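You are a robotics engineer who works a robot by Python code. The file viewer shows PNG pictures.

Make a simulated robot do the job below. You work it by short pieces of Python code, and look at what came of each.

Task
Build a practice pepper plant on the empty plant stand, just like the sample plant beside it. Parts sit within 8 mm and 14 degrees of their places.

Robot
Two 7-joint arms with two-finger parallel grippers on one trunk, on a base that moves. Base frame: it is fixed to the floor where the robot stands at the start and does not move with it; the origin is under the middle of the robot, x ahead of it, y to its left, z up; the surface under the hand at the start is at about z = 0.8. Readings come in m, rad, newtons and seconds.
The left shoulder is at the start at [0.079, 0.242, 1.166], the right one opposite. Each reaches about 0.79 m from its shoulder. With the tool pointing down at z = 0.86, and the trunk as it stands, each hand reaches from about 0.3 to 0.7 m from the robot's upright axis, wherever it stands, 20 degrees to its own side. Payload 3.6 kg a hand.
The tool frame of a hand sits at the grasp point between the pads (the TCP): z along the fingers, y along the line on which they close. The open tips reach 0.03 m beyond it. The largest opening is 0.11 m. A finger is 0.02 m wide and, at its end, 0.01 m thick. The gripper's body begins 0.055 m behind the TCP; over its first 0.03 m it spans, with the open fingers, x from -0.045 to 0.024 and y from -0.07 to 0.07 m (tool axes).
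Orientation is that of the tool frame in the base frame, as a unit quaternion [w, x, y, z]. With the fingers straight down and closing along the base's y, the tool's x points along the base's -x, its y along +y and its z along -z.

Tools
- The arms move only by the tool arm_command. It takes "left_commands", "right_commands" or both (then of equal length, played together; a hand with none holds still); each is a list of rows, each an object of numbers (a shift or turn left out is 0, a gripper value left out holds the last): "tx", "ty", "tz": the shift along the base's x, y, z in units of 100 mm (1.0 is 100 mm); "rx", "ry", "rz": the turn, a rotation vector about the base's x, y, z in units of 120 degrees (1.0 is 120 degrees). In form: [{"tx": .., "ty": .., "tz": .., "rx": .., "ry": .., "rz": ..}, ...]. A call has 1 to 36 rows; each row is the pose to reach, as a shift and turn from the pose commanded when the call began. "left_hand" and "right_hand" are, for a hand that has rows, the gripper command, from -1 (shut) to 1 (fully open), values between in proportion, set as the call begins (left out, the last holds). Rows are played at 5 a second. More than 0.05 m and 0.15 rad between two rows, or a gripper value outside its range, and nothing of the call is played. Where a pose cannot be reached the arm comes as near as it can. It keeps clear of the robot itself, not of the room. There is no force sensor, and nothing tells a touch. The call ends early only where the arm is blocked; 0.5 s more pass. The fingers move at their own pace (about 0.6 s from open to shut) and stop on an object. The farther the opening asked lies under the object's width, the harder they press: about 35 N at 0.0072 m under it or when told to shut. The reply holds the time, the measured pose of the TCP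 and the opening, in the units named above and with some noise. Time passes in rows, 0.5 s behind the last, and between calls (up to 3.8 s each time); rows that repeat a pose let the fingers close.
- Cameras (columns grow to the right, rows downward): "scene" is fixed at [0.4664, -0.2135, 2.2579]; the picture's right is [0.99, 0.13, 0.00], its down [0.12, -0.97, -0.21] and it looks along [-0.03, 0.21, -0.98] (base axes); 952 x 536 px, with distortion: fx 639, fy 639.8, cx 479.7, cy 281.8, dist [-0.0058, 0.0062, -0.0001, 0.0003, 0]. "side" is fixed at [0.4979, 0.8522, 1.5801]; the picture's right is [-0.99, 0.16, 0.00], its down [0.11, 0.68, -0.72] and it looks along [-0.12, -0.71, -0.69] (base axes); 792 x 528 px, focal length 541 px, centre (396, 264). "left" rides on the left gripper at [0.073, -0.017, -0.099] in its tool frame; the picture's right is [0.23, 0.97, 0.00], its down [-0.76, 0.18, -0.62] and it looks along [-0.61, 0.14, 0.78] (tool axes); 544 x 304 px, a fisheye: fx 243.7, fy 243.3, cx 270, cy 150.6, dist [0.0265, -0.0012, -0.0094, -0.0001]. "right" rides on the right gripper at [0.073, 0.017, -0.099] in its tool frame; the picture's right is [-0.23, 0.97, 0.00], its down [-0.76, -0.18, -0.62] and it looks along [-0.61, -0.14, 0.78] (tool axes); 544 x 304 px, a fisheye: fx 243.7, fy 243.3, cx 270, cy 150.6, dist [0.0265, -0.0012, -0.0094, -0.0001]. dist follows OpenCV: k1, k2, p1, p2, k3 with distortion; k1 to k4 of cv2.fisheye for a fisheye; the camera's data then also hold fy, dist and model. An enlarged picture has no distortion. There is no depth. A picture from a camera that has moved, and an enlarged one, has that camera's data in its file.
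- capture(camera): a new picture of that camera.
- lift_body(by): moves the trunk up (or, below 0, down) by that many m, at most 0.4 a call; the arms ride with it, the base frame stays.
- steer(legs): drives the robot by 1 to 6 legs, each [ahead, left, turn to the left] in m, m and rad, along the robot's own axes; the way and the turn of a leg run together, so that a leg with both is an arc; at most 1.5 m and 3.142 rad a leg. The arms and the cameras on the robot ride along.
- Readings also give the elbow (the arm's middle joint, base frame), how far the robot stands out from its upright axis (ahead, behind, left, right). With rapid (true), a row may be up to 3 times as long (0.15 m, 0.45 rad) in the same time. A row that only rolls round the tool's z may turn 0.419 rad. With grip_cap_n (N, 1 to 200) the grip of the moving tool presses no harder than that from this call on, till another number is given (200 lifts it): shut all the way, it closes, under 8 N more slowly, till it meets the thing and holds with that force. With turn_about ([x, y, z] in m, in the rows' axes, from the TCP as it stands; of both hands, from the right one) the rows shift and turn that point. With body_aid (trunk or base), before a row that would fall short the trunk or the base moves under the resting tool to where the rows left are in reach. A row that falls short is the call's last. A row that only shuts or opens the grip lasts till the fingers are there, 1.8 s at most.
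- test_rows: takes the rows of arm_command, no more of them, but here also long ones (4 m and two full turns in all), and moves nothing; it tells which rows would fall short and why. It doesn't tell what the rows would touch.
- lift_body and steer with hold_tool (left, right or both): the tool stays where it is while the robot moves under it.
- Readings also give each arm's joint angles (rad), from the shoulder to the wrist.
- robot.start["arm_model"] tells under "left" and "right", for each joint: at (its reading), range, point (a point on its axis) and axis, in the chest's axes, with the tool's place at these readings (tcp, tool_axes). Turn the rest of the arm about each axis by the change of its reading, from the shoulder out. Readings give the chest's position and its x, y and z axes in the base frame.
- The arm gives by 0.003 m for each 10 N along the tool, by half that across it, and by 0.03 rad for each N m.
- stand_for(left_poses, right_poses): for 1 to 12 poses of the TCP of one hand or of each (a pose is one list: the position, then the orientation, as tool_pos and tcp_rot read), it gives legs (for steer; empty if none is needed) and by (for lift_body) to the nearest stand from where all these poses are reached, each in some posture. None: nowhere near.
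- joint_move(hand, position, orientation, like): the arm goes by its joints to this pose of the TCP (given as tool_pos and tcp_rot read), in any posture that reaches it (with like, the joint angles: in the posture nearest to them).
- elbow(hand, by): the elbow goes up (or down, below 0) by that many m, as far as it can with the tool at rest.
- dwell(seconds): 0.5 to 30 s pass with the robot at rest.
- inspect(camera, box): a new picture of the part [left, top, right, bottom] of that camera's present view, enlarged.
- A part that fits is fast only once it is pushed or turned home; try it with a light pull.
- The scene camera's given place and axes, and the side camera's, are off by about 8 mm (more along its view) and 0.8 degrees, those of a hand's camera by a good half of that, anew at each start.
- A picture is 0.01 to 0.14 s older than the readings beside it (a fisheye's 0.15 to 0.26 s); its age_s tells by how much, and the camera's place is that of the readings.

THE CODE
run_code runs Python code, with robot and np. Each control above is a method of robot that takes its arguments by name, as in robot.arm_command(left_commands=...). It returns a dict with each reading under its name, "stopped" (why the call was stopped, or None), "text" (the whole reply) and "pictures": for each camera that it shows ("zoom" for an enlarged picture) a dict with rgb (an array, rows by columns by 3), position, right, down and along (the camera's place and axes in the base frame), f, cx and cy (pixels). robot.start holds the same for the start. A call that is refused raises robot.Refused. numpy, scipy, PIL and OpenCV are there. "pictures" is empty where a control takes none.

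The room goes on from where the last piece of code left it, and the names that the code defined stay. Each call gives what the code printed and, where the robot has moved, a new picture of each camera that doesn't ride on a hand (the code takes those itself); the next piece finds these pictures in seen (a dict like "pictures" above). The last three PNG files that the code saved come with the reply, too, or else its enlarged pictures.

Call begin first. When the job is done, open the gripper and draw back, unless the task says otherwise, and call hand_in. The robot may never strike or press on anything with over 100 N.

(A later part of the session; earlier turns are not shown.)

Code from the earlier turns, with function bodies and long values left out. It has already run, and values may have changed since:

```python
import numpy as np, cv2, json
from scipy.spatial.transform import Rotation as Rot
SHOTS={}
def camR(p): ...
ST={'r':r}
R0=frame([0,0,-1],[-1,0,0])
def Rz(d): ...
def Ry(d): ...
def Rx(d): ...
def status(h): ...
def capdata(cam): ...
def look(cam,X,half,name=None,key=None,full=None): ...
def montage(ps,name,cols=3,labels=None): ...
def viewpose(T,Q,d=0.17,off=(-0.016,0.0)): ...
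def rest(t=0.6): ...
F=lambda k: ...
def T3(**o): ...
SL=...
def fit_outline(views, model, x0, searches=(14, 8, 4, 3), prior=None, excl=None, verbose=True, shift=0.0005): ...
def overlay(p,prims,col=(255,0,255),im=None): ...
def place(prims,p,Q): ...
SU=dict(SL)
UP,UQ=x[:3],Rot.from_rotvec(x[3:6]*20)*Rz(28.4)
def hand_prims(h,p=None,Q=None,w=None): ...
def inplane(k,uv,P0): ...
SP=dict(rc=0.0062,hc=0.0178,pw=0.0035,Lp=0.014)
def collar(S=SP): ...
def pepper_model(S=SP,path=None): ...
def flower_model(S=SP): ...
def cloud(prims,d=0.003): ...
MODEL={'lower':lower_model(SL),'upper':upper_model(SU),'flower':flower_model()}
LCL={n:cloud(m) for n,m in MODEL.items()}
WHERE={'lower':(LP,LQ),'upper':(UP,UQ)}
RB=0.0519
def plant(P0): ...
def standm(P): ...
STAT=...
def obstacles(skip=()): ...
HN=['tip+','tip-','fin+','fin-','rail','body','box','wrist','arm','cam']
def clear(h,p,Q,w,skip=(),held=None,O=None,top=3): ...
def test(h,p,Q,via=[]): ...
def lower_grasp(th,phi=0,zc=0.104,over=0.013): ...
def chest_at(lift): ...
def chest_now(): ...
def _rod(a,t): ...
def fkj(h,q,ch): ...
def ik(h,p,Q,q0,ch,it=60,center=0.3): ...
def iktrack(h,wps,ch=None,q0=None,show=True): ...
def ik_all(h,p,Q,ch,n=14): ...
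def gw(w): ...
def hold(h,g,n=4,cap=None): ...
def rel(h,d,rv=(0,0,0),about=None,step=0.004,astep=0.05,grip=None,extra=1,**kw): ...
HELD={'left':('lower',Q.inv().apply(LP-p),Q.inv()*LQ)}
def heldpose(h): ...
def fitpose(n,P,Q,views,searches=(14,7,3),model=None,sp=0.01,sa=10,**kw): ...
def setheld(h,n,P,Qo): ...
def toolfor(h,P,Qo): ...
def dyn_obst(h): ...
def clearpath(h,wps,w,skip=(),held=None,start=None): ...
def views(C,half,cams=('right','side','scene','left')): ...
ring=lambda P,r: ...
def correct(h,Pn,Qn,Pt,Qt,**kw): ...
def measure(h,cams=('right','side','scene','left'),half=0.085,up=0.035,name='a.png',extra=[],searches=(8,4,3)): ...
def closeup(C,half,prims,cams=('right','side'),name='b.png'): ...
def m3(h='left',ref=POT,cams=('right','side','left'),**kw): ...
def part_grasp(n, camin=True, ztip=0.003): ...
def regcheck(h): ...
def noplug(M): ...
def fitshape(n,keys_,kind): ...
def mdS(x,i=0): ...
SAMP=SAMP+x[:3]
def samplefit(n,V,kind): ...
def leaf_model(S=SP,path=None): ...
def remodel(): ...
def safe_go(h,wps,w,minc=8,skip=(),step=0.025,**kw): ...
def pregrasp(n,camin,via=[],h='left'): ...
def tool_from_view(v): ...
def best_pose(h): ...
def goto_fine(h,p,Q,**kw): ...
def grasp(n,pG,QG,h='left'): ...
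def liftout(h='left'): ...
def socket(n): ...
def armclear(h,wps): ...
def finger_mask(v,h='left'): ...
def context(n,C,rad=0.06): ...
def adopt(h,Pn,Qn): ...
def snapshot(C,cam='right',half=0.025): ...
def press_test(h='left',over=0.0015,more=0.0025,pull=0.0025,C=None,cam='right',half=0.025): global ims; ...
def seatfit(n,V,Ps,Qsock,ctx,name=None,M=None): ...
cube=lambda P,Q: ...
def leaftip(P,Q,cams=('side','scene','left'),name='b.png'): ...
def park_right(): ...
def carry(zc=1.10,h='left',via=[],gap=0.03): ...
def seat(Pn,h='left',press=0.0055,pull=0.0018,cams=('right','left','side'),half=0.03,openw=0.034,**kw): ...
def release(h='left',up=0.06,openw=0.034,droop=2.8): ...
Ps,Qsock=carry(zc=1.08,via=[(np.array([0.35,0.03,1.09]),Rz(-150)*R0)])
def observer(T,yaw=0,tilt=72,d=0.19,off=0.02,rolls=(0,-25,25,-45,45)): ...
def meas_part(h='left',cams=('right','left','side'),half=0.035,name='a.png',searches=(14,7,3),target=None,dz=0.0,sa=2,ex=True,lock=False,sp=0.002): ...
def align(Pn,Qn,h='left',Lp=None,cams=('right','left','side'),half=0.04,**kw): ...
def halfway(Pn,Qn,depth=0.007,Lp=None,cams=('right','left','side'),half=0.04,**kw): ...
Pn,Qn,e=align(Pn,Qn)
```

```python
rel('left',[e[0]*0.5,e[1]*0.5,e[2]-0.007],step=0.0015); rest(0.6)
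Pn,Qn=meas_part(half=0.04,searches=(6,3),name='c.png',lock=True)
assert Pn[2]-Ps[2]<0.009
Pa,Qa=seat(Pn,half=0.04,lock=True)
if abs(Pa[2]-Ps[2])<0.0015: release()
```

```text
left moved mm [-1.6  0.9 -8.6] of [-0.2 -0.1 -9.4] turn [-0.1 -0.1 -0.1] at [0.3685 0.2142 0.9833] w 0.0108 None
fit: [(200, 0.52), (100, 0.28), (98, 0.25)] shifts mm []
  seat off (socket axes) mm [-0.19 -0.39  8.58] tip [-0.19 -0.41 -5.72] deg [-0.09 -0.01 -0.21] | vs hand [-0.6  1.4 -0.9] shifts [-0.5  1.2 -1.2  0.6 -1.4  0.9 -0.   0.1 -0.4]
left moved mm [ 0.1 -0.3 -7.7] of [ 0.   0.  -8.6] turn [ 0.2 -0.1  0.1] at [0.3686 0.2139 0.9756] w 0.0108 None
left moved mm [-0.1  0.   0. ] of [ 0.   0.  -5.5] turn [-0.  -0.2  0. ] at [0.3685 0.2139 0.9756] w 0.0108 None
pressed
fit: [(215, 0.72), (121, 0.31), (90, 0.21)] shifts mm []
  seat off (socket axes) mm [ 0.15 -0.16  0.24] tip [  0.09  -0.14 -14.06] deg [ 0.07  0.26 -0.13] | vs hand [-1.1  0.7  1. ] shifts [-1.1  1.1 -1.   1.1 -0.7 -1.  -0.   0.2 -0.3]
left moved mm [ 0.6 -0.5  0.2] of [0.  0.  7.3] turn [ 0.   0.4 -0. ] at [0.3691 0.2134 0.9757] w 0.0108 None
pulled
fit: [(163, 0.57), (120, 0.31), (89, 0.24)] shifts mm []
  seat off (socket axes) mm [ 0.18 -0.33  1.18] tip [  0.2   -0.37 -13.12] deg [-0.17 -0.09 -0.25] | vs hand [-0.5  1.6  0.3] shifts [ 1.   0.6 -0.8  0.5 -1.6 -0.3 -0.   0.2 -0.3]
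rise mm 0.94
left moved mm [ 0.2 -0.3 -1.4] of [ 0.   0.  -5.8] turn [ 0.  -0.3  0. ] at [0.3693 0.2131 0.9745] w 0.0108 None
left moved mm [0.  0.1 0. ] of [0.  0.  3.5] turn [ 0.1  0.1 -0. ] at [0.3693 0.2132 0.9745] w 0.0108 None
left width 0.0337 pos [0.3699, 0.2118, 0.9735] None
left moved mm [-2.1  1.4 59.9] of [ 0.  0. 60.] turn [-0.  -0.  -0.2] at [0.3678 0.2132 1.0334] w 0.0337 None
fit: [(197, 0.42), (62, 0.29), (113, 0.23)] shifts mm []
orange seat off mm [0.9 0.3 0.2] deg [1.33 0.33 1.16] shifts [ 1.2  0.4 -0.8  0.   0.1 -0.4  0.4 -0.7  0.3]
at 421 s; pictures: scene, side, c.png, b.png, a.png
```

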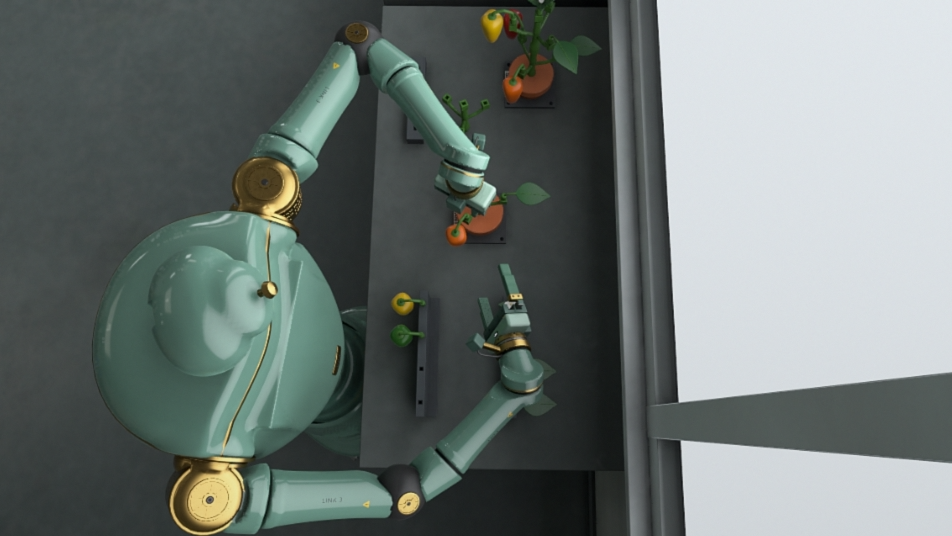

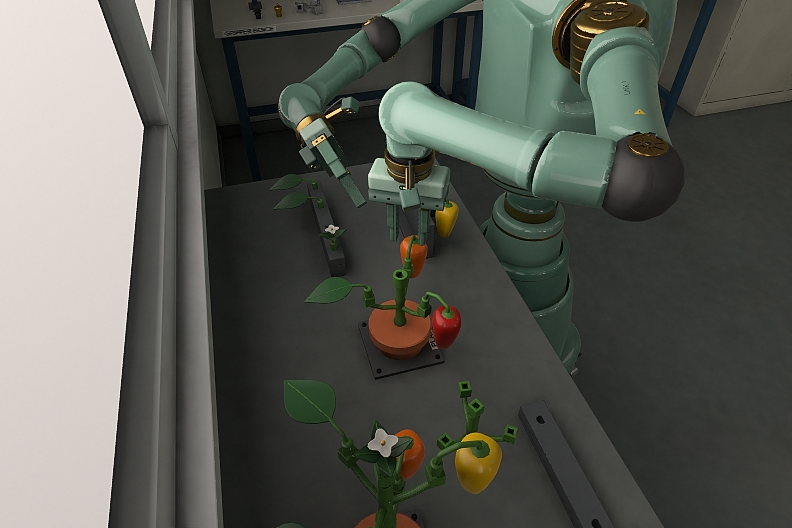

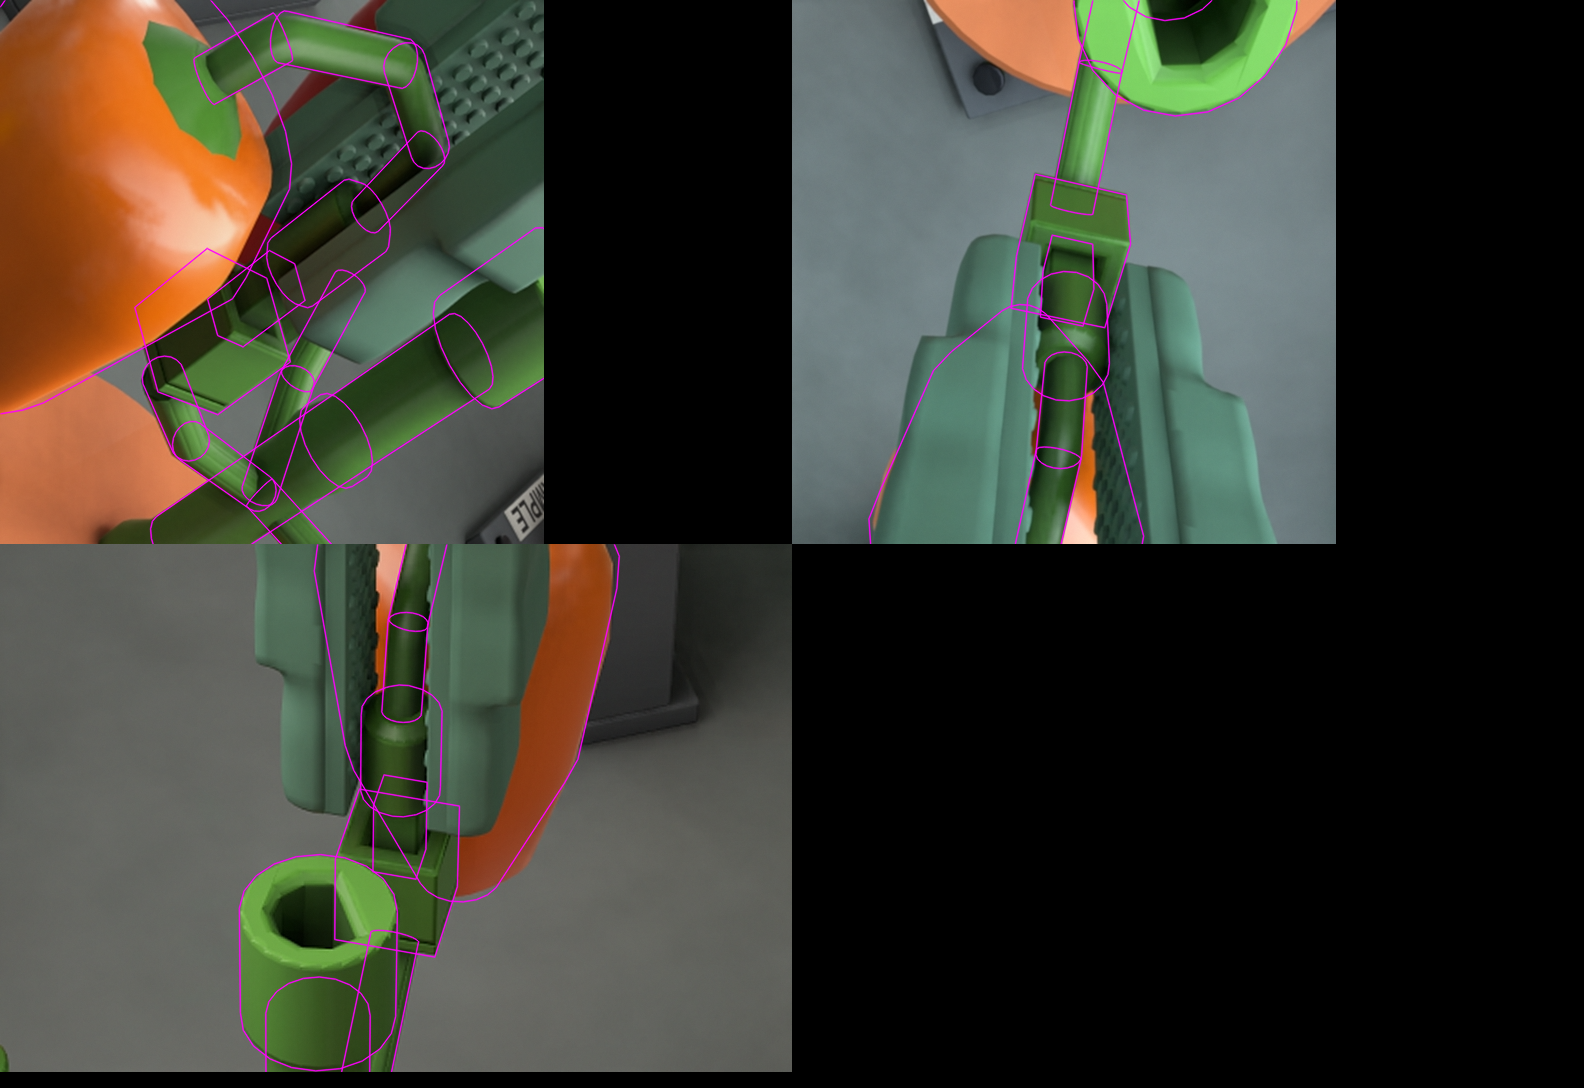

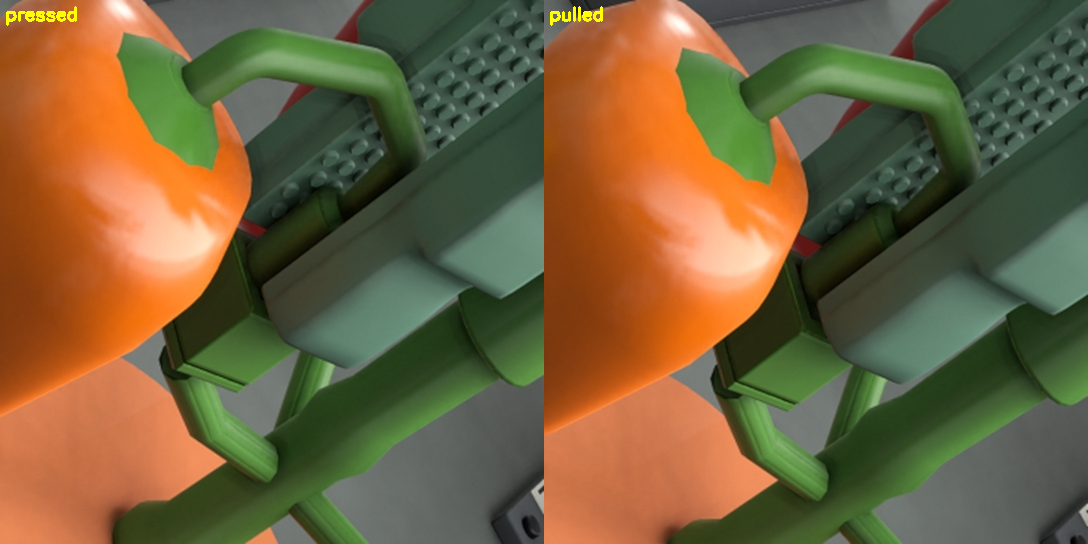

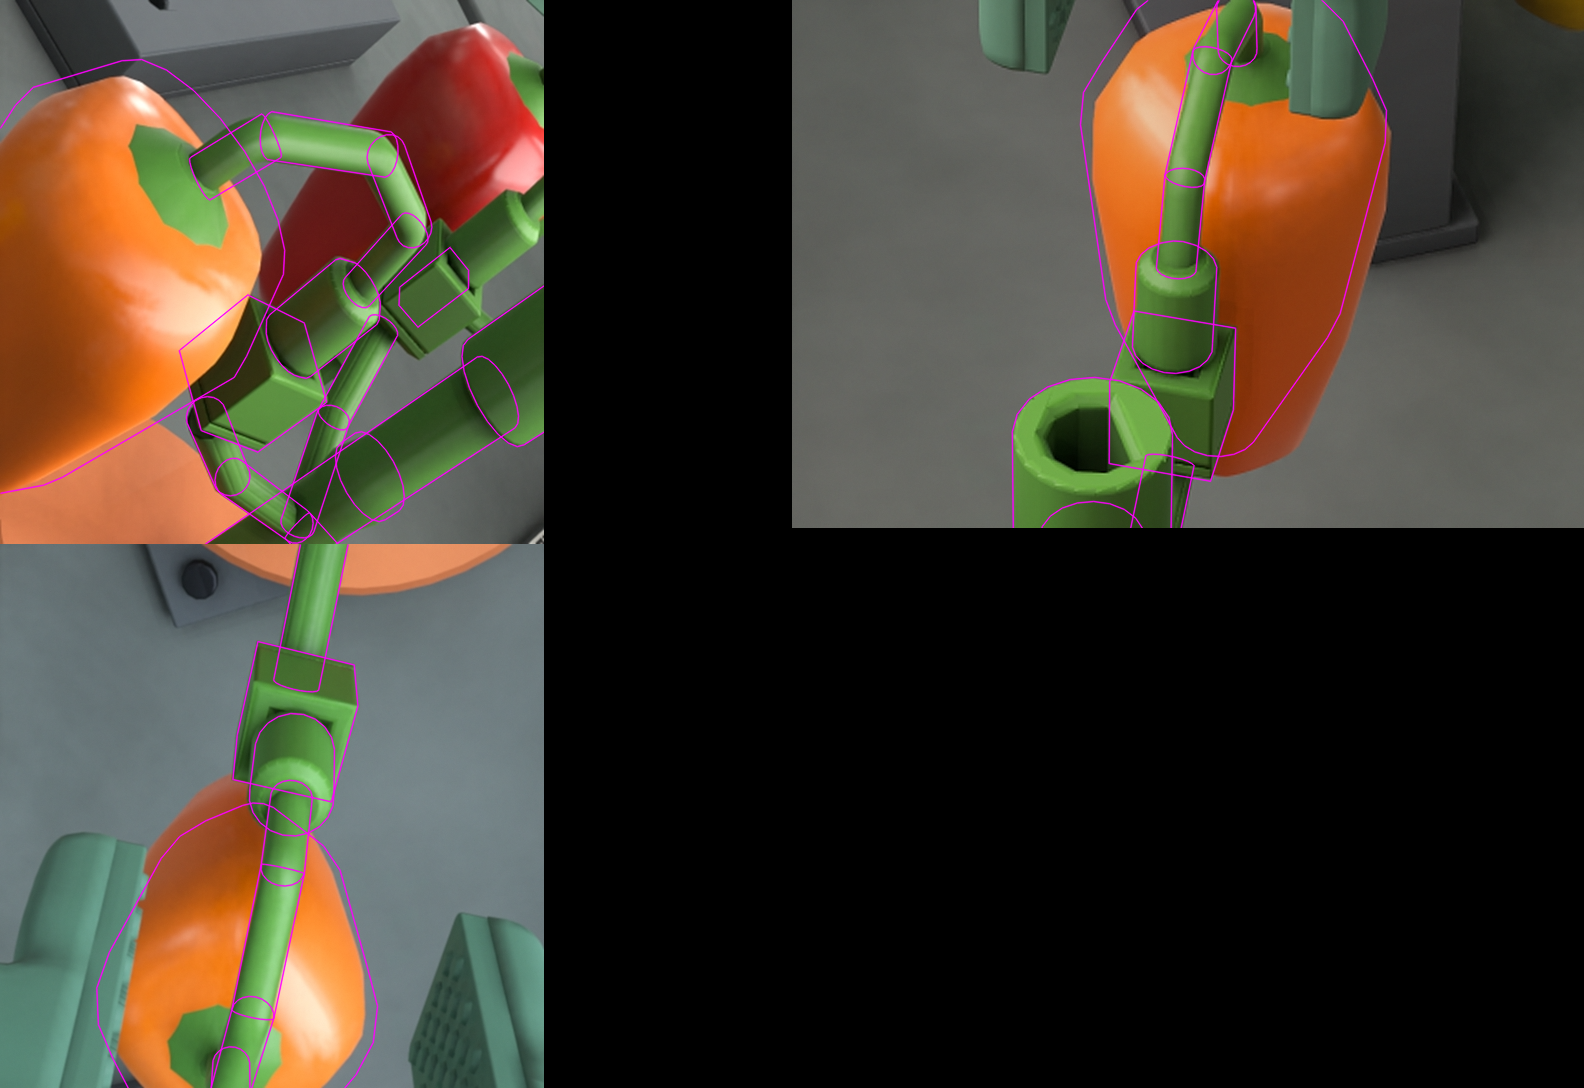

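```python
rel('left',[0,0,0.03],step=0.01)
SW=plant(SAMP); STAT['sample']=np.concatenate([cloud(standm(SAMP),0.006)]+[SW[n][1].apply(LCL[n])+SW[n][0] for n in SW])
psU=np.array([0,0,SU['t1']-0.015+0.03])
for a in (0,90,270):
    Qs=Rz(a)*R0; pG=UP+UQ.apply(psU); QG=UQ*Qs; print(a,QG.as_euler('ZYX',degrees=True),clear('left',pG,QG,0.04),[(np.round(q,1).tolist(),round(float(m),2)) for q,m,e in ik_all('left',pG,QG,chest_now(),8)])
Qs=R0; QG=UQ*Qs; pG=UP+UQ.apply(psU)
wps=[(np.array([0.35,0.3,1.09]),Rz(-200)*R0),(np.array([0.33,0.42,1.06]),Rz(-290)*R0),(pG+[0,0,0.06],QG),(pG+[0,0,0.025],QG)]
_=iktrack('left',wps); print(clearpath('left',wps,0.04),test('left',*wps[-1],via=wps[:-1]))
```

```text
left moved mm [ 0.5 -0.5 29. ] of [ 0.  0. 30.] turn [ 0.1 -0.1  0. ] at [0.3688 0.213  1.0626] w 0.0337 None
0 [-151.6882   -0.0926 -179.8749] [(12.0, 'upper', 'tip+'), (55.0, 'sample', 'body'), (69.7, 'red', 'rail')] [([1.7, 1.6, -1.9, 1.6, 2.0, -1.4, 0.8], 0.64), ([1.1, 0.2, 1.4, 1.6, -0.1, -2.3, -0.2], 0.53), ([-0.7, 2.3, -0.6, 1.6, -0.3, 0.6, 2.6], 0.23)]
90 [-61.688   -0.1251 179.9074] [(12.0, 'upper', 'tip+'), (49.2, 'sample', 'body'), (92.4, 'red', 'cam')] [([1.6, 1.6, -1.9, 1.6, -2.0, 1.4, -1.6], 0.7), ([2.2, 0.5, 2.4, 1.6, 0.6, 0.8, -2.8], 0.21)]
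270 [ 118.312     0.1251 -179.9074] [(12.0, 'upper', 'tip-'), (49.2, 'sample', 'body'), (87.0, 'red', 'box')] [([1.4, 1.6, -1.6, 1.6, 2.0, -1.4, -0.8], 0.86), ([1.6, 1.6, -1.8, 1.6, -2.0, 1.4, 1.6], 0.73)]
   q [ 1.61  1.54 -1.41  2.1  -2.2   2.04 -0.48] err 0.0 margin 0.41 elbow [0.09 0.43 1.25]
   q [ 1.28  1.72 -1.24  1.84 -2.11  1.83 -2.37] err 0.0 margin 0.64 elbow [0.04 0.43 1.27]
   q [ 0.4   1.79 -0.7   1.61 -1.77  1.41 -3.  ] err 39.2 margin 0.0 elbow [0.06 0.42 1.3 ]
   q [ 0.06  1.81 -0.53  1.58 -1.62  1.2  -3.  ] err 26.5 margin 0.0 elbow [0.08 0.42 1.31]
[(54.7, 'orange', 'tip+'), (65.7, 'red', 'tip+'), (46.5, 'upper', 'tip+'), (15.6, 'upper', 'tip+')] left hand would fall short: row 24, 25, 26 (row 24: joint 1, 3, 7 at its end (1 is at the shoulder); short by 0.003 m and 0.314 rad; another posture of the arm reaches the last pose; with body_aid the robot looks for a place from which the rows are in reach)
at 422 s; pictures: scene, side
```

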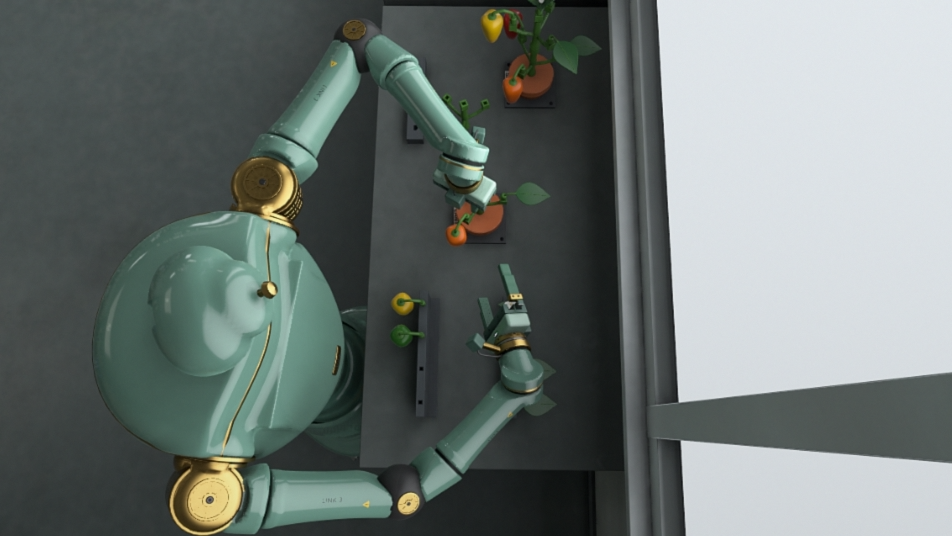

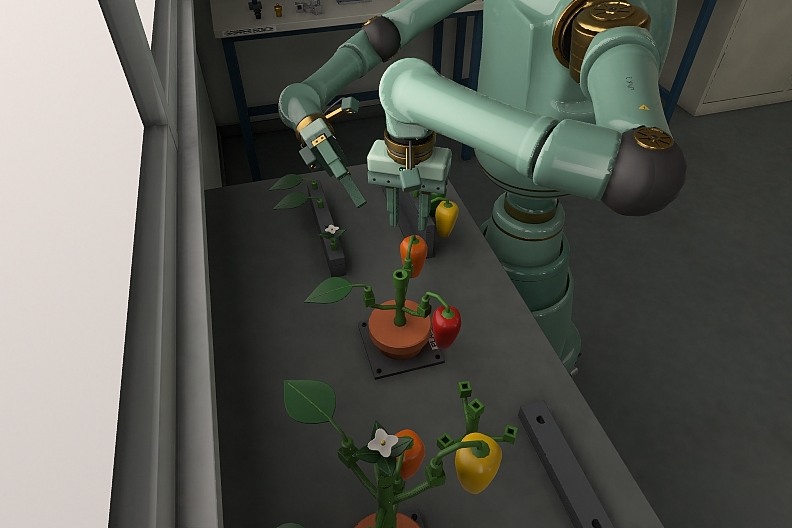

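```python
Qs=Rz(90)*R0; QG=UQ*Qs; pG=UP+UQ.apply(psU)
wps=[(np.array([0.35,0.3,1.09]),Rz(-180)*R0),(np.array([0.33,0.43,1.07]),Rz(-235)*R0),(pG+[0,0,0.06],QG),(pG+[0,0,0.025],QG)]
print(armclear('left',wps)); safe_go('left',wps,0.04,grip=gw(0.04)); rest(0.7); status('left')
V=views(UP+[0,0,0.09],0.06,('left','side')); montage([overlay(v,place(MODEL['upper'],UP,UQ)+hand_prims('left',*tool_from_view(V[0]))[:2]) for v in V],'a.png',2)
```

```text
[(234, 0.41, [0.09, 0.43, 1.25]), (187, 0.71, [0.04, 0.43, 1.26]), (111, 0.85, [0.05, 0.43, 1.26]), (88, 0.9, [0.06, 0.43, 1.26])]
clear [(55.4, 'orange', 'tip+'), (67.7, 'red', 'tip+'), (46.6, 'upper', 'tip-'), (15.6, 'upper', 'tip-')] every row is in reach
left at [0.3255 0.4826 0.9765] err mm [-0.175   1.0667 -0.4721] deg [ 0.0953 -0.1204  0.0948] w 0.04 stopped None
left pos [0.3257 0.4826 0.9767] z [ 0.0017 -0.001  -1.    ] x [ 0.4757 -0.8796  0.0017] w 0.04 q [ 1.319  1.665 -1.529  1.578 -1.977  1.508 -1.607] elb [0.0555, 0.4306, 1.252] stopped None
at 429 s; pictures: scene, side, a.png
```

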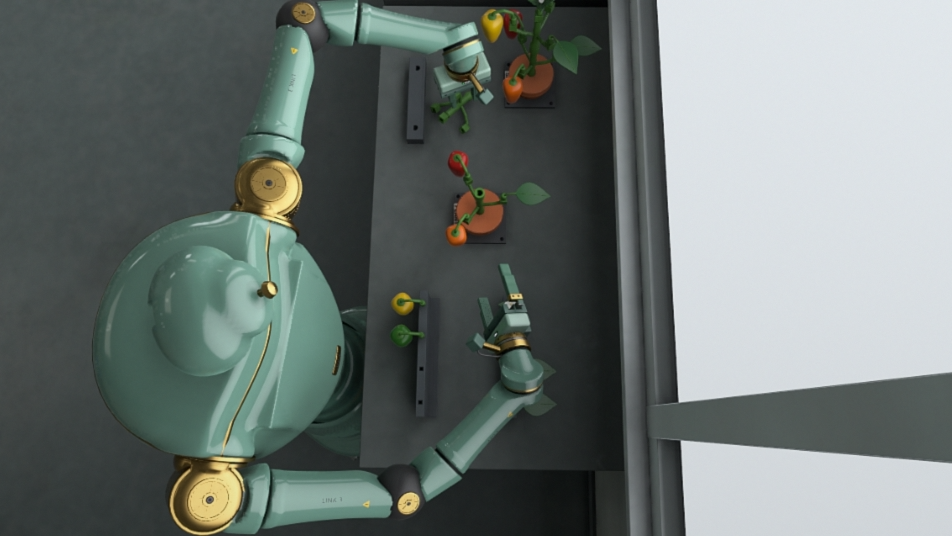

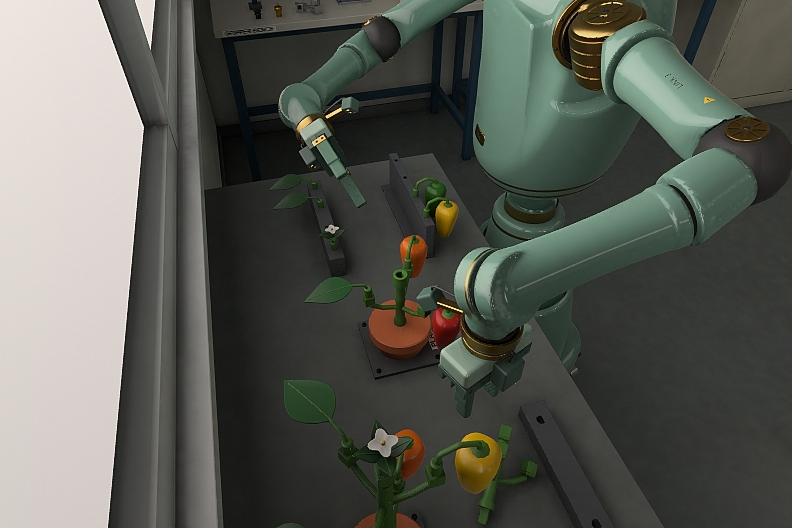

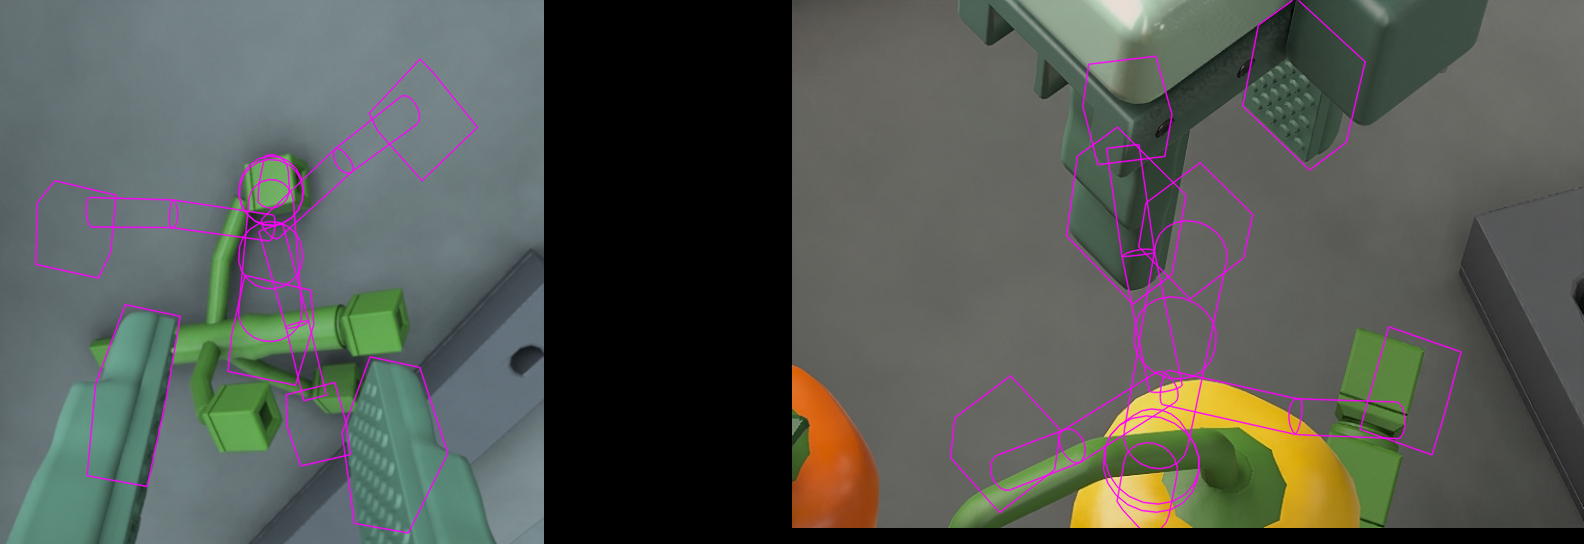

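```python
WHERE.pop('upper'); U2=np.array([0.295,0.49,0.83])
for k,Q,d in [('X0',Rz(-241.7)*R0,0.21),('X1',Rx(20)*Rz(-180)*R0,0.2),('X2',Ry(-20)*Rz(-120)*R0,0.2)]:
    p=viewpose(U2,Q,d,(-0.0,0)); safe_go('left',[(p,Q)],0.04,minc=25,quiet=True); rest(0.8); look('left',U2,0.095,None,k)
safe_go('left',[(np.array([0.36,0.33,1.10]),Rz(-130)*R0)],0.04,minc=25,quiet=True); rest(0.6)
look('side',U2,0.09,None,'Xsd'); look('scene',U2,0.09,None,'Xsc')
montage([SHOTS[k] for k in ['X0','X1','X2']],'a.png',3); montage([SHOTS[k] for k in ['Xsd','Xsc']],'b.png',2)
```

```text
clear [(46.2, 'sample', 'rail')] every row is in reach
clear [(54.2, 'red', 'tip+')] every row is in reach
clear [(60.3, 'red', 'tip+')] every row is in reach
clear [(69.9, 'red', 'tip+')] every row is in reach
left at [0.3602 0.3302 1.102 ] err mm [0.2 0.2 2. ] deg [ 0.1452 -0.3115  0.4144] w 0.04 stopped None
at 441 s; pictures: scene, side, a.png, b.png
```

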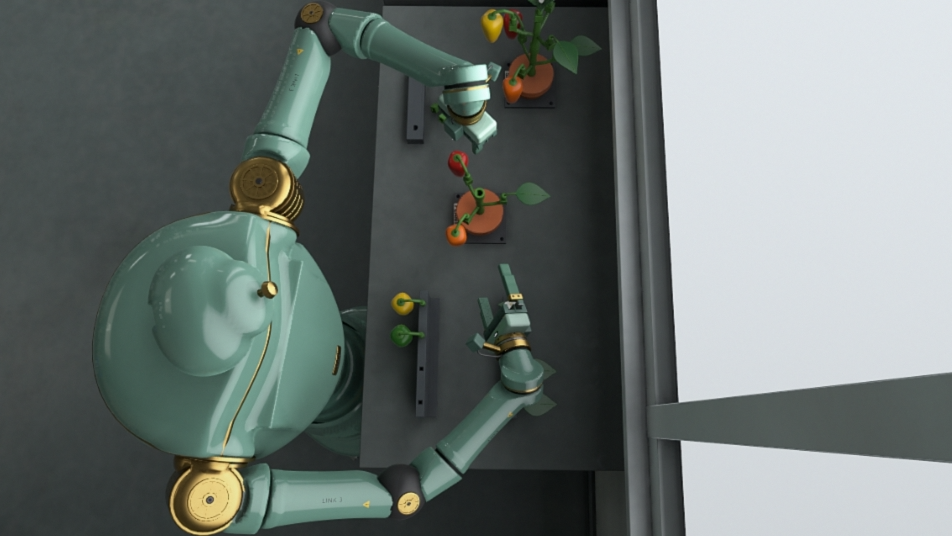

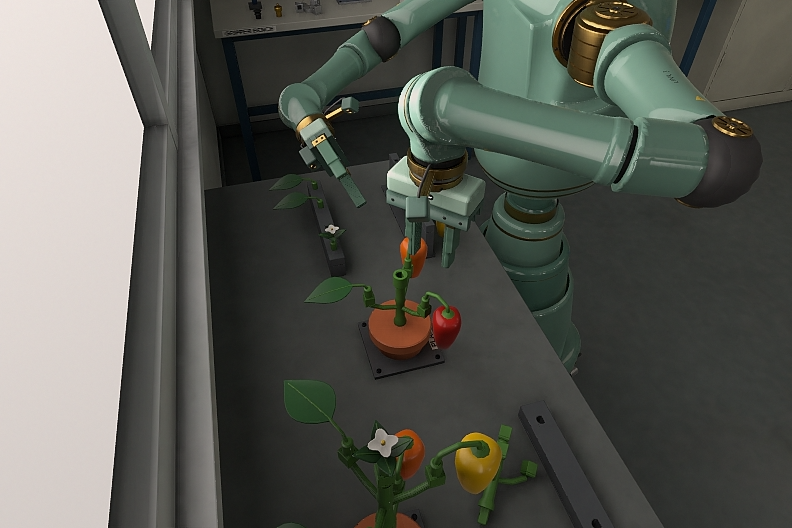

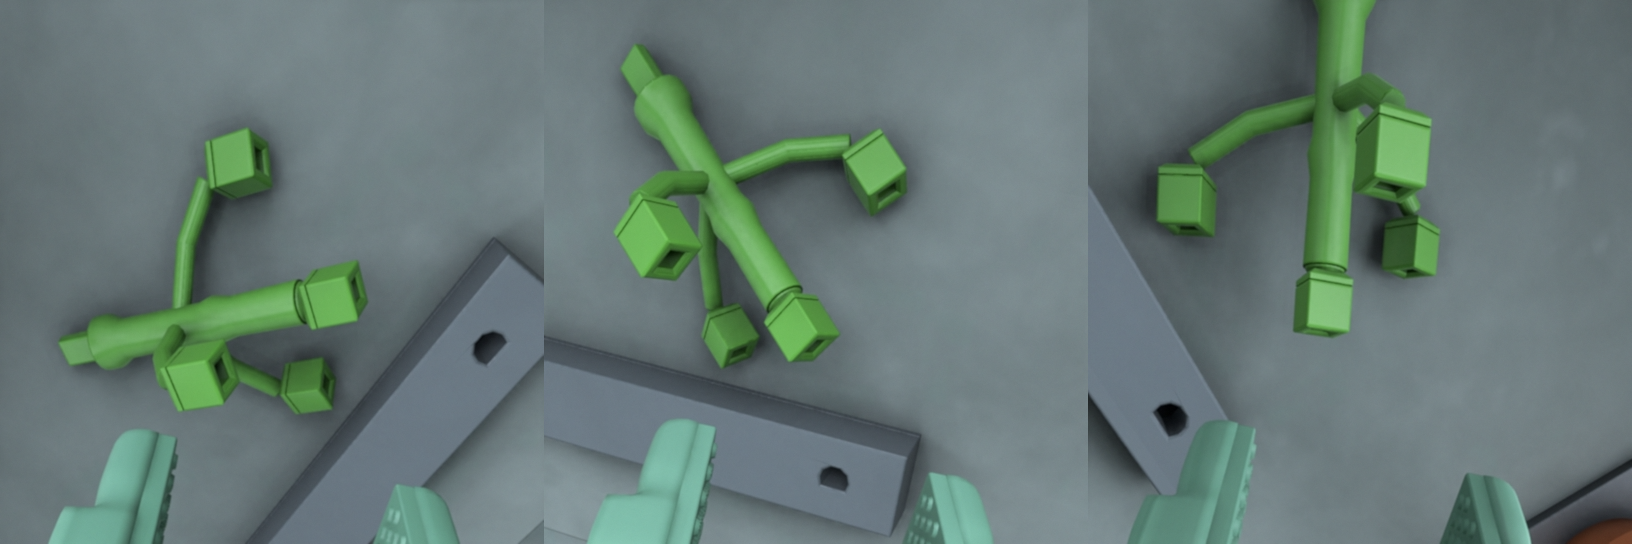

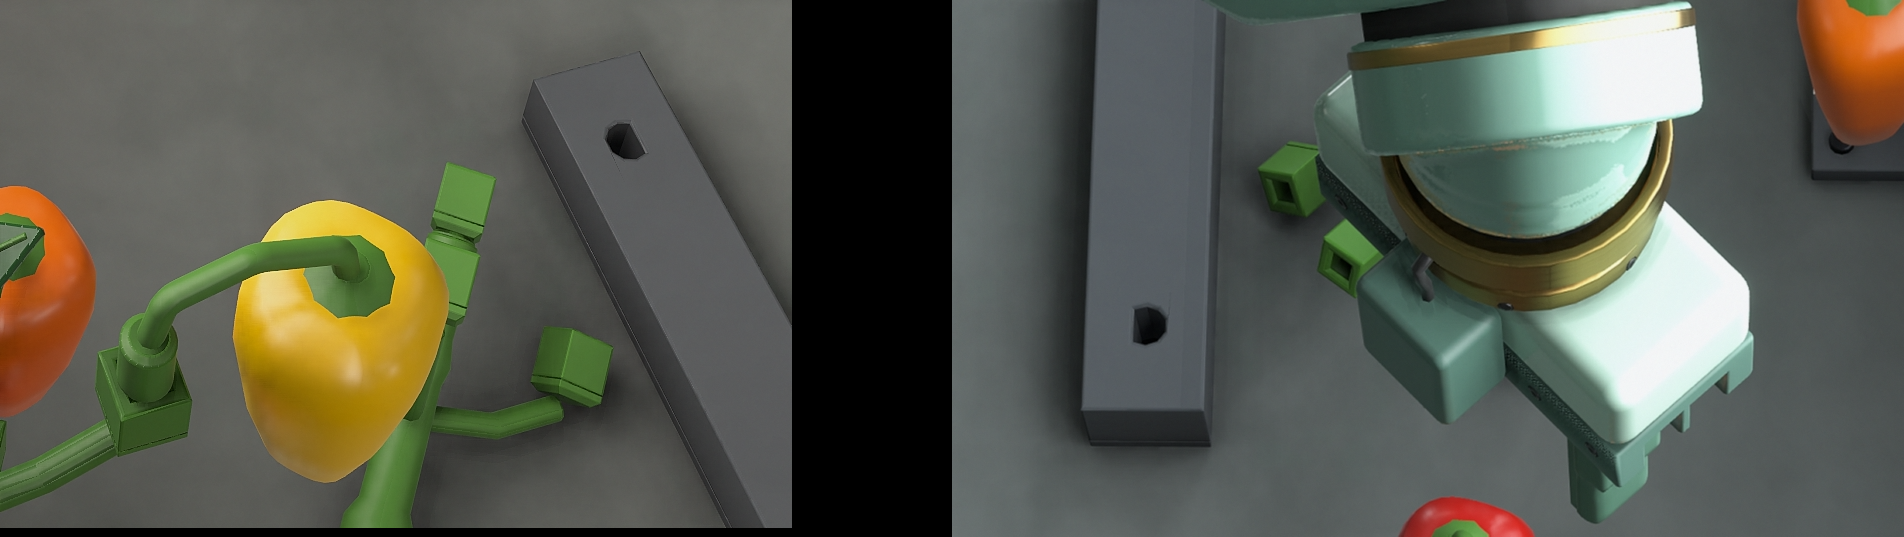

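```python
import inspect as _i
print(SL,SU,SP,RB); print(list(STAT)); print(WHERE.keys()); print(HN)
montage([SHOTS[k] for k in ['X0','X1','X2','Xsd','Xsc']],'a.png',3,labels=['X0','X1','X2','Xsd','Xsc'])
```

```text
{'rp': np.float64(0.006355894343686472), 'Lp': np.float64(0.021199916409444488), 'flat': -0.0036, 'rf': np.float64(0.01085013834327607), 'r1': np.float64(0.007803376287226978), 'r2': np.float64(0.007616201509265213), 't0': np.float64(0.09314954435738641), 't1': np.float64(0.1147058662890613), 'rt': np.float64(0.01132929994205796), 'rk': np.float64(0.009), 'zk': np.float64(0.06), 'R': np.float64(0.05193286160131811), 'w': np.float64(0.007937420275619191), 'c0': 0.0635, 'c1': 0.081, 'b0': np.float64(0.03881182432641607), 'bx': np.float64(0.02989765477251747), 'b1': np.float64(0.046106509986269736), 'b2': np.float64(0.05905956949362972), 'br': np.float64(0.0038322461465911226)} {'rp': np.float64(0.006355894343686472), 'Lp': np.float64(0.021199916409444488), 'flat': -1, 'rf': np.float64(0.011092063281349904), 'r1': np.float64(0.0074812393774383226), 'r2': np.float64(0.007734778230770018), 't0': np.float64(0.09605412275986007), 't1': np.float64(0.11362295636140632), 'rt': np.float64(0.01132929994205796), 'rk': np.float64(0.009), 'zk': np.float64(0.06), 'R': np.float64(0.05176475878076859), 'w': np.float64(0.007949489587403982), 'c0': np.float64(0.06329043149779467), 'c1': np.float64(0.08071585281843859), 'b0': np.float64(0.03778493057741475), 'bx': np.float64(0.02989765477251747), 'b1': np.float64(0.045275426850776256), 'b2': np.float64(0.05834005250268846), 'br': np.float64(0.0038322461465911226), 'flat2': 0.0036, 'wt': np.float64(0.007975495677824075)} {'rc': 0.0061, 'hc': 0.0183, 'pw': np.float64(0.003393352577231541), 'Lp': 0.0143} 0.0519
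['pot', 'sample', 'prack', 'lrack']
dict_keys(['yellow', 'green', 'flower', 'leaf2', 'leaf3', 'lower', 'leaf1', 'red', 'orange'])
['tip+', 'tip-', 'fin+', 'fin-', 'rail', 'body', 'box', 'wrist', 'arm', 'cam']
at 441 s; pictures: none, as the robot has not moved
```

View a.png

```text
The path a.png is not an absolute path, it should start with `/`. Maybe you meant /a.png?
```

```python
import os; print(os.getcwd())
print([ (k,SHOTS[k]['rgb'].shape) for k in ['X0','X1','X2','Xsd','Xsc']])
for k in ['X0','X1','X2']: print(k,SHOTS[k]['position'],SHOTS[k]['along'])
montage([SHOTS[k] for k in ['X0','X1','X2','Xsd','Xsc']],'a.png',3,labels=['X0','X1','X2','Xsd','Xsc'])
for v,w in MODEL['upper']: print(np.round(v.min(0),4),np.round(v.max(0),4),w)
```

```text
/workdir/runs/start0
[('X0', (544, 544, 3)), ('X1', (544, 544, 3)), ('X2', (544, 544, 3)), ('Xsd', (528, 792, 3)), ('Xsc', (537, 952, 3))]
X0 [0.344  0.432  1.1398] [-0.4135  0.467  -0.7816]
X1 [0.3697 0.4041 1.1167] [-0.611   0.1337 -0.7802]
X2 [0.2114 0.5606 1.1166] [ 0.095  -0.5949 -0.7981]
[-0.0064 -0.0064 -0.0212] [0.0036 0.0064 0.    ] 1
[-0.0111 -0.0111  0.    ] [0.0111 0.0111 0.004 ] 1
[-0.0111 -0.0111  0.004 ] [0.0111 0.0111 0.014 ] 0.3
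[-0.0077 -0.0077  0.014 ] [0.0077 0.0077 0.0961] 1
[-0.009 -0.009  0.058] [0.009 0.009 0.062] 0.3
[-0.008  -0.008   0.0961] [0.008  0.008  0.1136] 1
[ 0.0438 -0.0079  0.0633] [0.0597 0.0079 0.0807] 1
[-0.0009 -0.0038  0.0341] [0.0308 0.0038 0.049 ] 0.5
[ 0.0279 -0.0038  0.042 ] [0.0528 0.0038 0.0616] 0.5
[-0.0367  0.034   0.0633] [-0.015   0.0557  0.0807] 1
[-0.0183 -0.0021  0.0341] [0.0033 0.028  0.049 ] 0.5
[-0.0289  0.0233  0.042 ] [-0.0115  0.0465  0.0616] 0.5
[-0.0367 -0.0557  0.0633] [-0.015  -0.034   0.0807] 1
[-0.0183 -0.028   0.0341] [0.0033 0.0021 0.049 ] 0.5
[-0.0289 -0.0465  0.042 ] [-0.0115 -0.0233  0.0616] 0.5
at 441 s; pictures: none, as the robot has not moved
```

View /workdir/runs/start0/a.png

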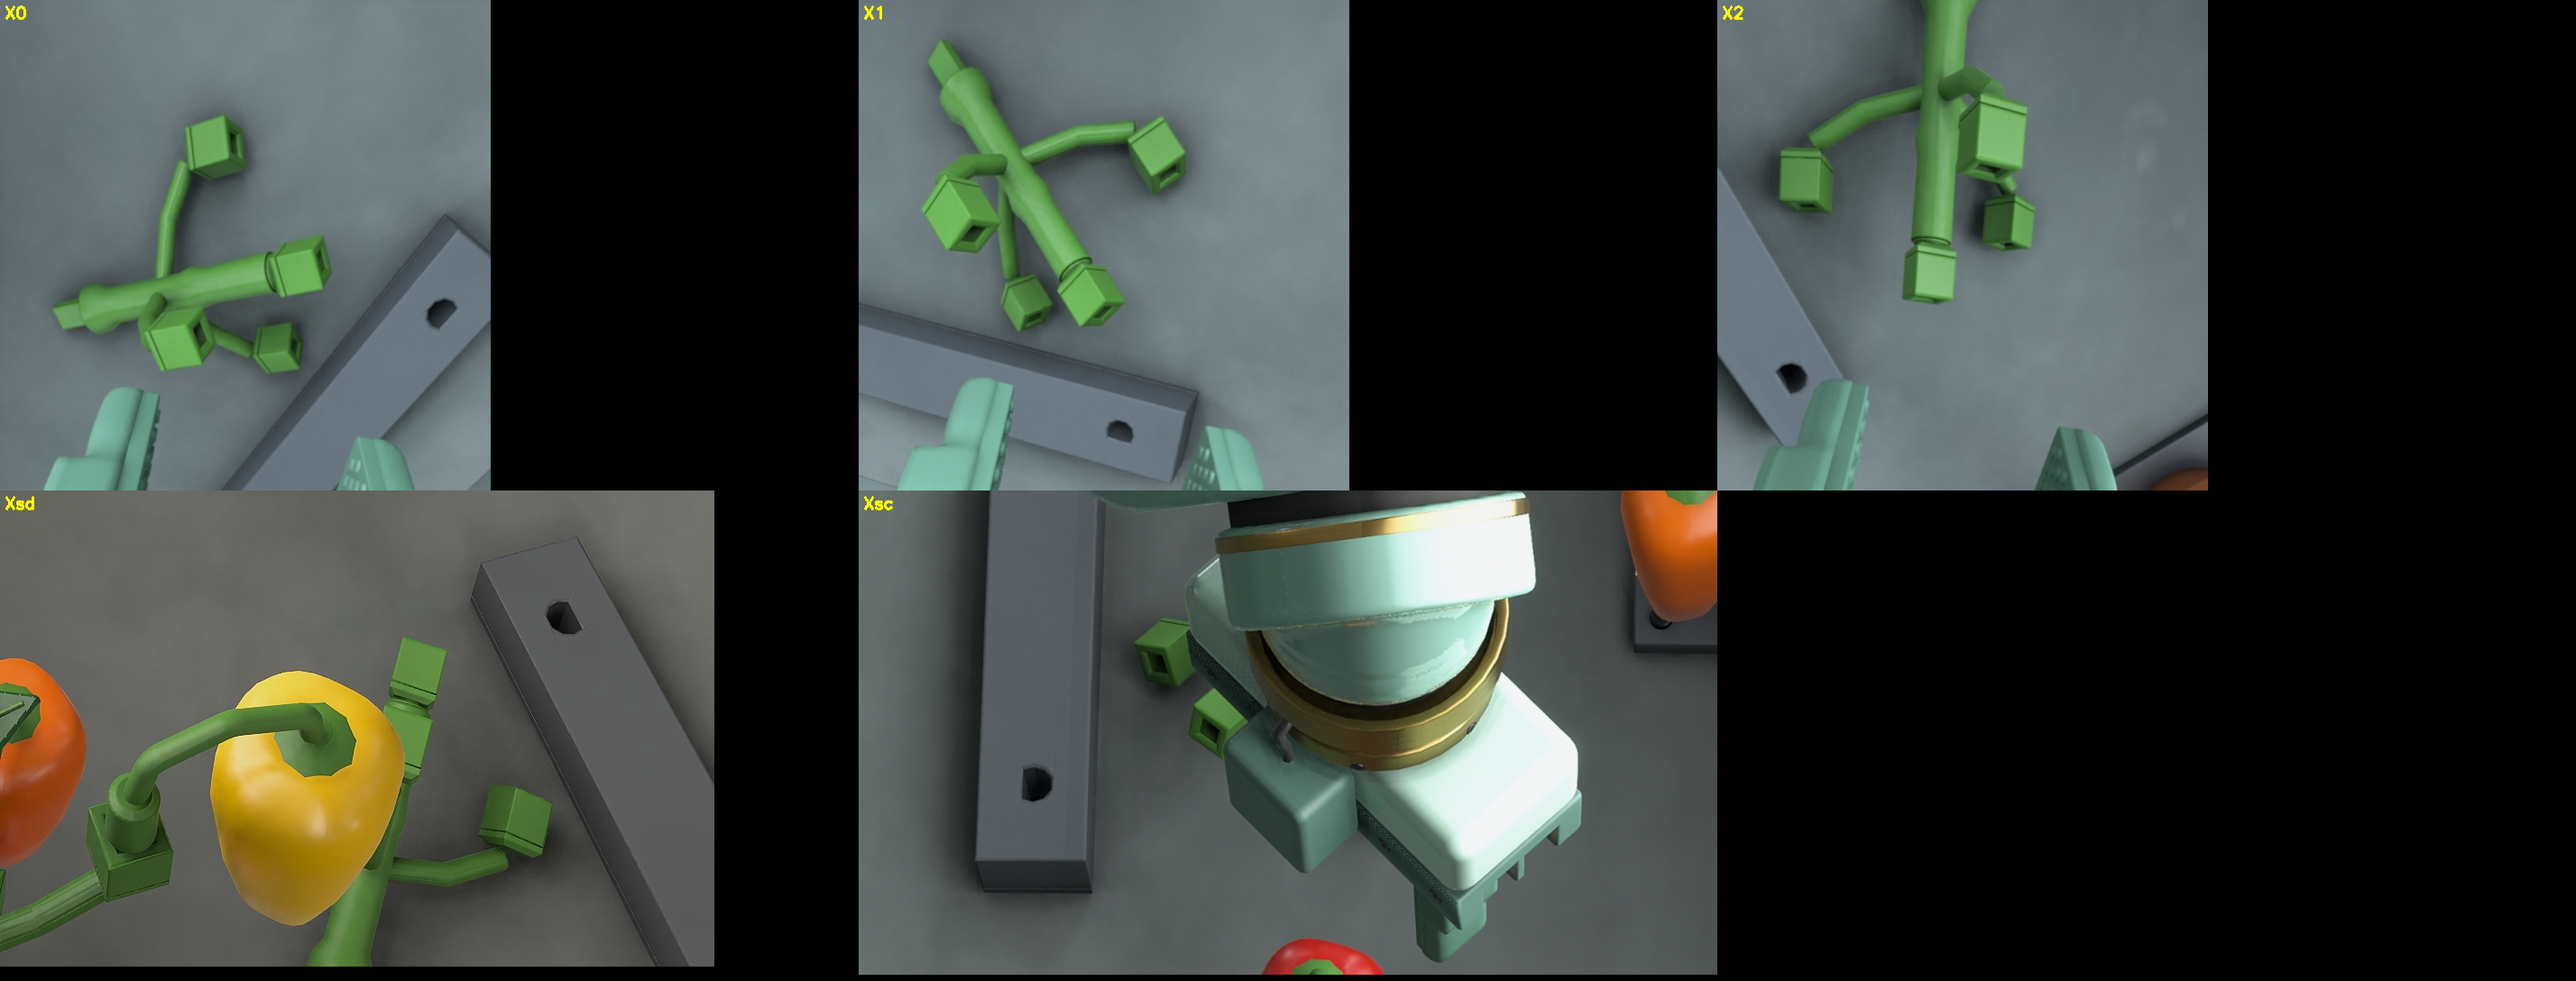

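```python
tip=T3(X0=(62,352),X1=(86,52)); top=T3(X0=(335,294),X1=(258,326),X2=(235,303)); upc=T3(X0=(200,375),X1=(114,237),X2=(305,155))
print(tip,top,upc)
tip,top,upc=[np.array(a[0] if isinstance(a,tuple) else a) for a in (tip,top,upc)]
z=(top-tip)/np.linalg.norm(top-tip); x=upc-top; x-=z*(x@z); x/=np.linalg.norm(x)
Q=Rot.from_matrix(np.c_[x,np.cross(z,x),z]); P=top-z*0.105
V=[F(k) for k in ['X0','X1','X2']]
Pu,Qu,V=fitpose('upper',P,Q,V)
print('axes',np.round(Qu.as_matrix().T,3)); print('min z',place(MODEL['upper'],Pu,Qu)[0][0][:,2].min(),[round(v[:,2].min(),4) for v,w in place(MODEL['upper'],Pu,Qu)])
montage([overlay(v,place(MODEL['upper'],Pu,Qu)) for v in V],'a.png',3)
```

```text
(array([0.3333, 0.593 , 0.794 ]), array([0.0006, 0.0006])) (array([0.2722, 0.483 , 0.8472]), array([0.0009, 0.0013, 0.0004])) (array([0.2972, 0.525 , 0.8855]), array([0.0007, 0.0012, 0.0009]))
fit: [(264, 0.29), (305, 0.27), (274, 0.31)] shifts mm [ 0.1 -0.1 -0.3 -1.4 -0.1 -0.1  1.4  0.2  0.4]
  change mm [ 3.  -0.   7.3] deg [ 1.71 -2.6  -0.86] -> [0.3222 0.5675 0.8136] ZYX [ 59.37 -69.88   0.16]
axes [[ 0.175  0.296  0.939]
 [-0.862  0.507  0.001]
 [-0.476 -0.809  0.344]]
min z 0.8006465592789112 [np.float64(0.8006), np.float64(0.8031), np.float64(0.8045), np.float64(0.8114), np.float64(0.8251), np.float64(0.8391), np.float64(0.8765), np.float64(0.8262), np.float64(0.8564), np.float64(0.8009), np.float64(0.8116), np.float64(0.8061), np.float64(0.8008), np.float64(0.8115), np.float64(0.806)]
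at 441 s; pictures: a.png
```

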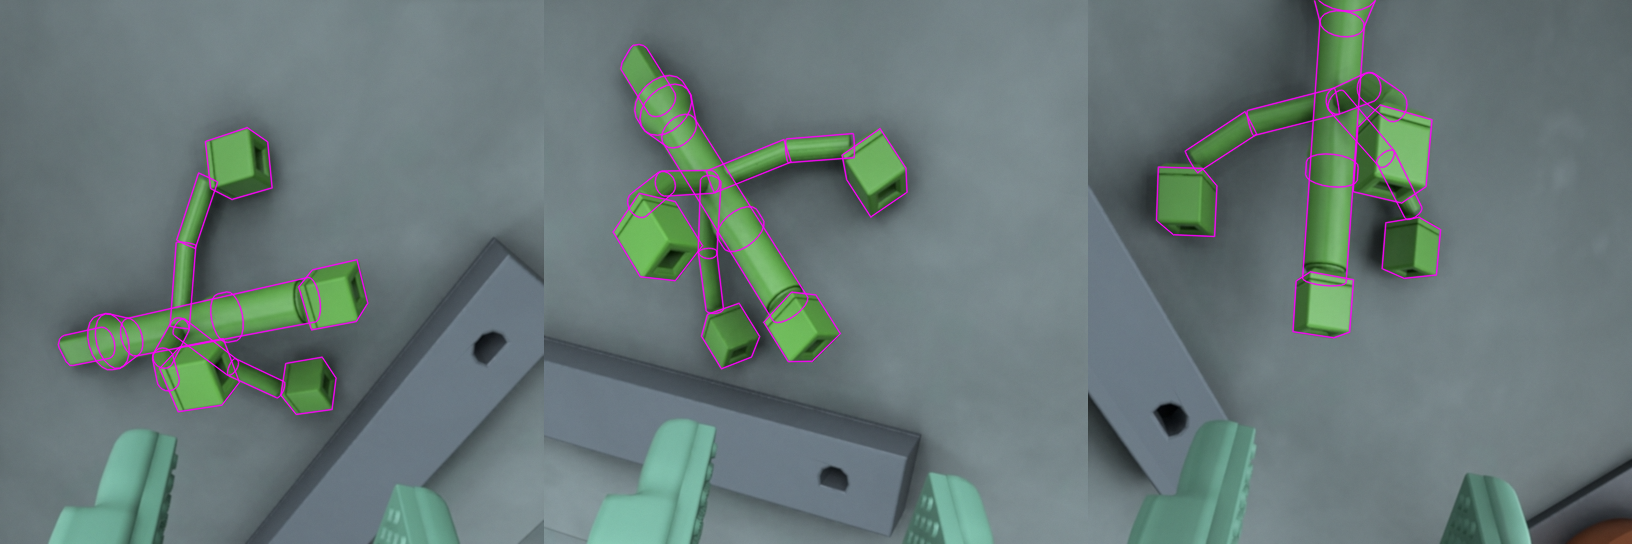

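```python
WHERE['upper']=(Pu,Qu)
def onz(p,uv,z):
    d=camR(p)@np.array([(uv[0]-p['cx'])/p['f'],(uv[1]-p['cy'])/p['f'],1.0]); o=np.array(p['position']); return o+d*(z-o[2])/d[2]
print(T3(X0=(489,347),X2=(83,419)))
print('far hole',T3(X0=(489,347),X1=(290,477)))
sc=F('Xsc'); sd=F('Xsd')
for z in (0.825,0.83):
    print(z,'X0 hole',onz(F('X0'),(489,347),z),'X1',onz(F('X1'),(290,477),z),'X2',onz(F('X2'),(83,419),z))
montage([sc,sd],'a.png',2)
```

```text
(array([0.2047, 0.4596, 0.8274]), array([0.0004, 0.0004]))
far hole (array([0.2009, 0.4615, 0.8167]), array([0.0009, 0.0009]))
0.825 X0 hole [0.2039 0.4601 0.825 ] X1 [0.2062 0.4605 0.825 ] X2 [0.2044 0.4585 0.825 ]
0.83 X0 hole [0.2062 0.4596 0.83  ] X1 [0.2091 0.4596 0.83  ] X2 [0.2045 0.4603 0.83  ]
at 441 s; pictures: a.png
```

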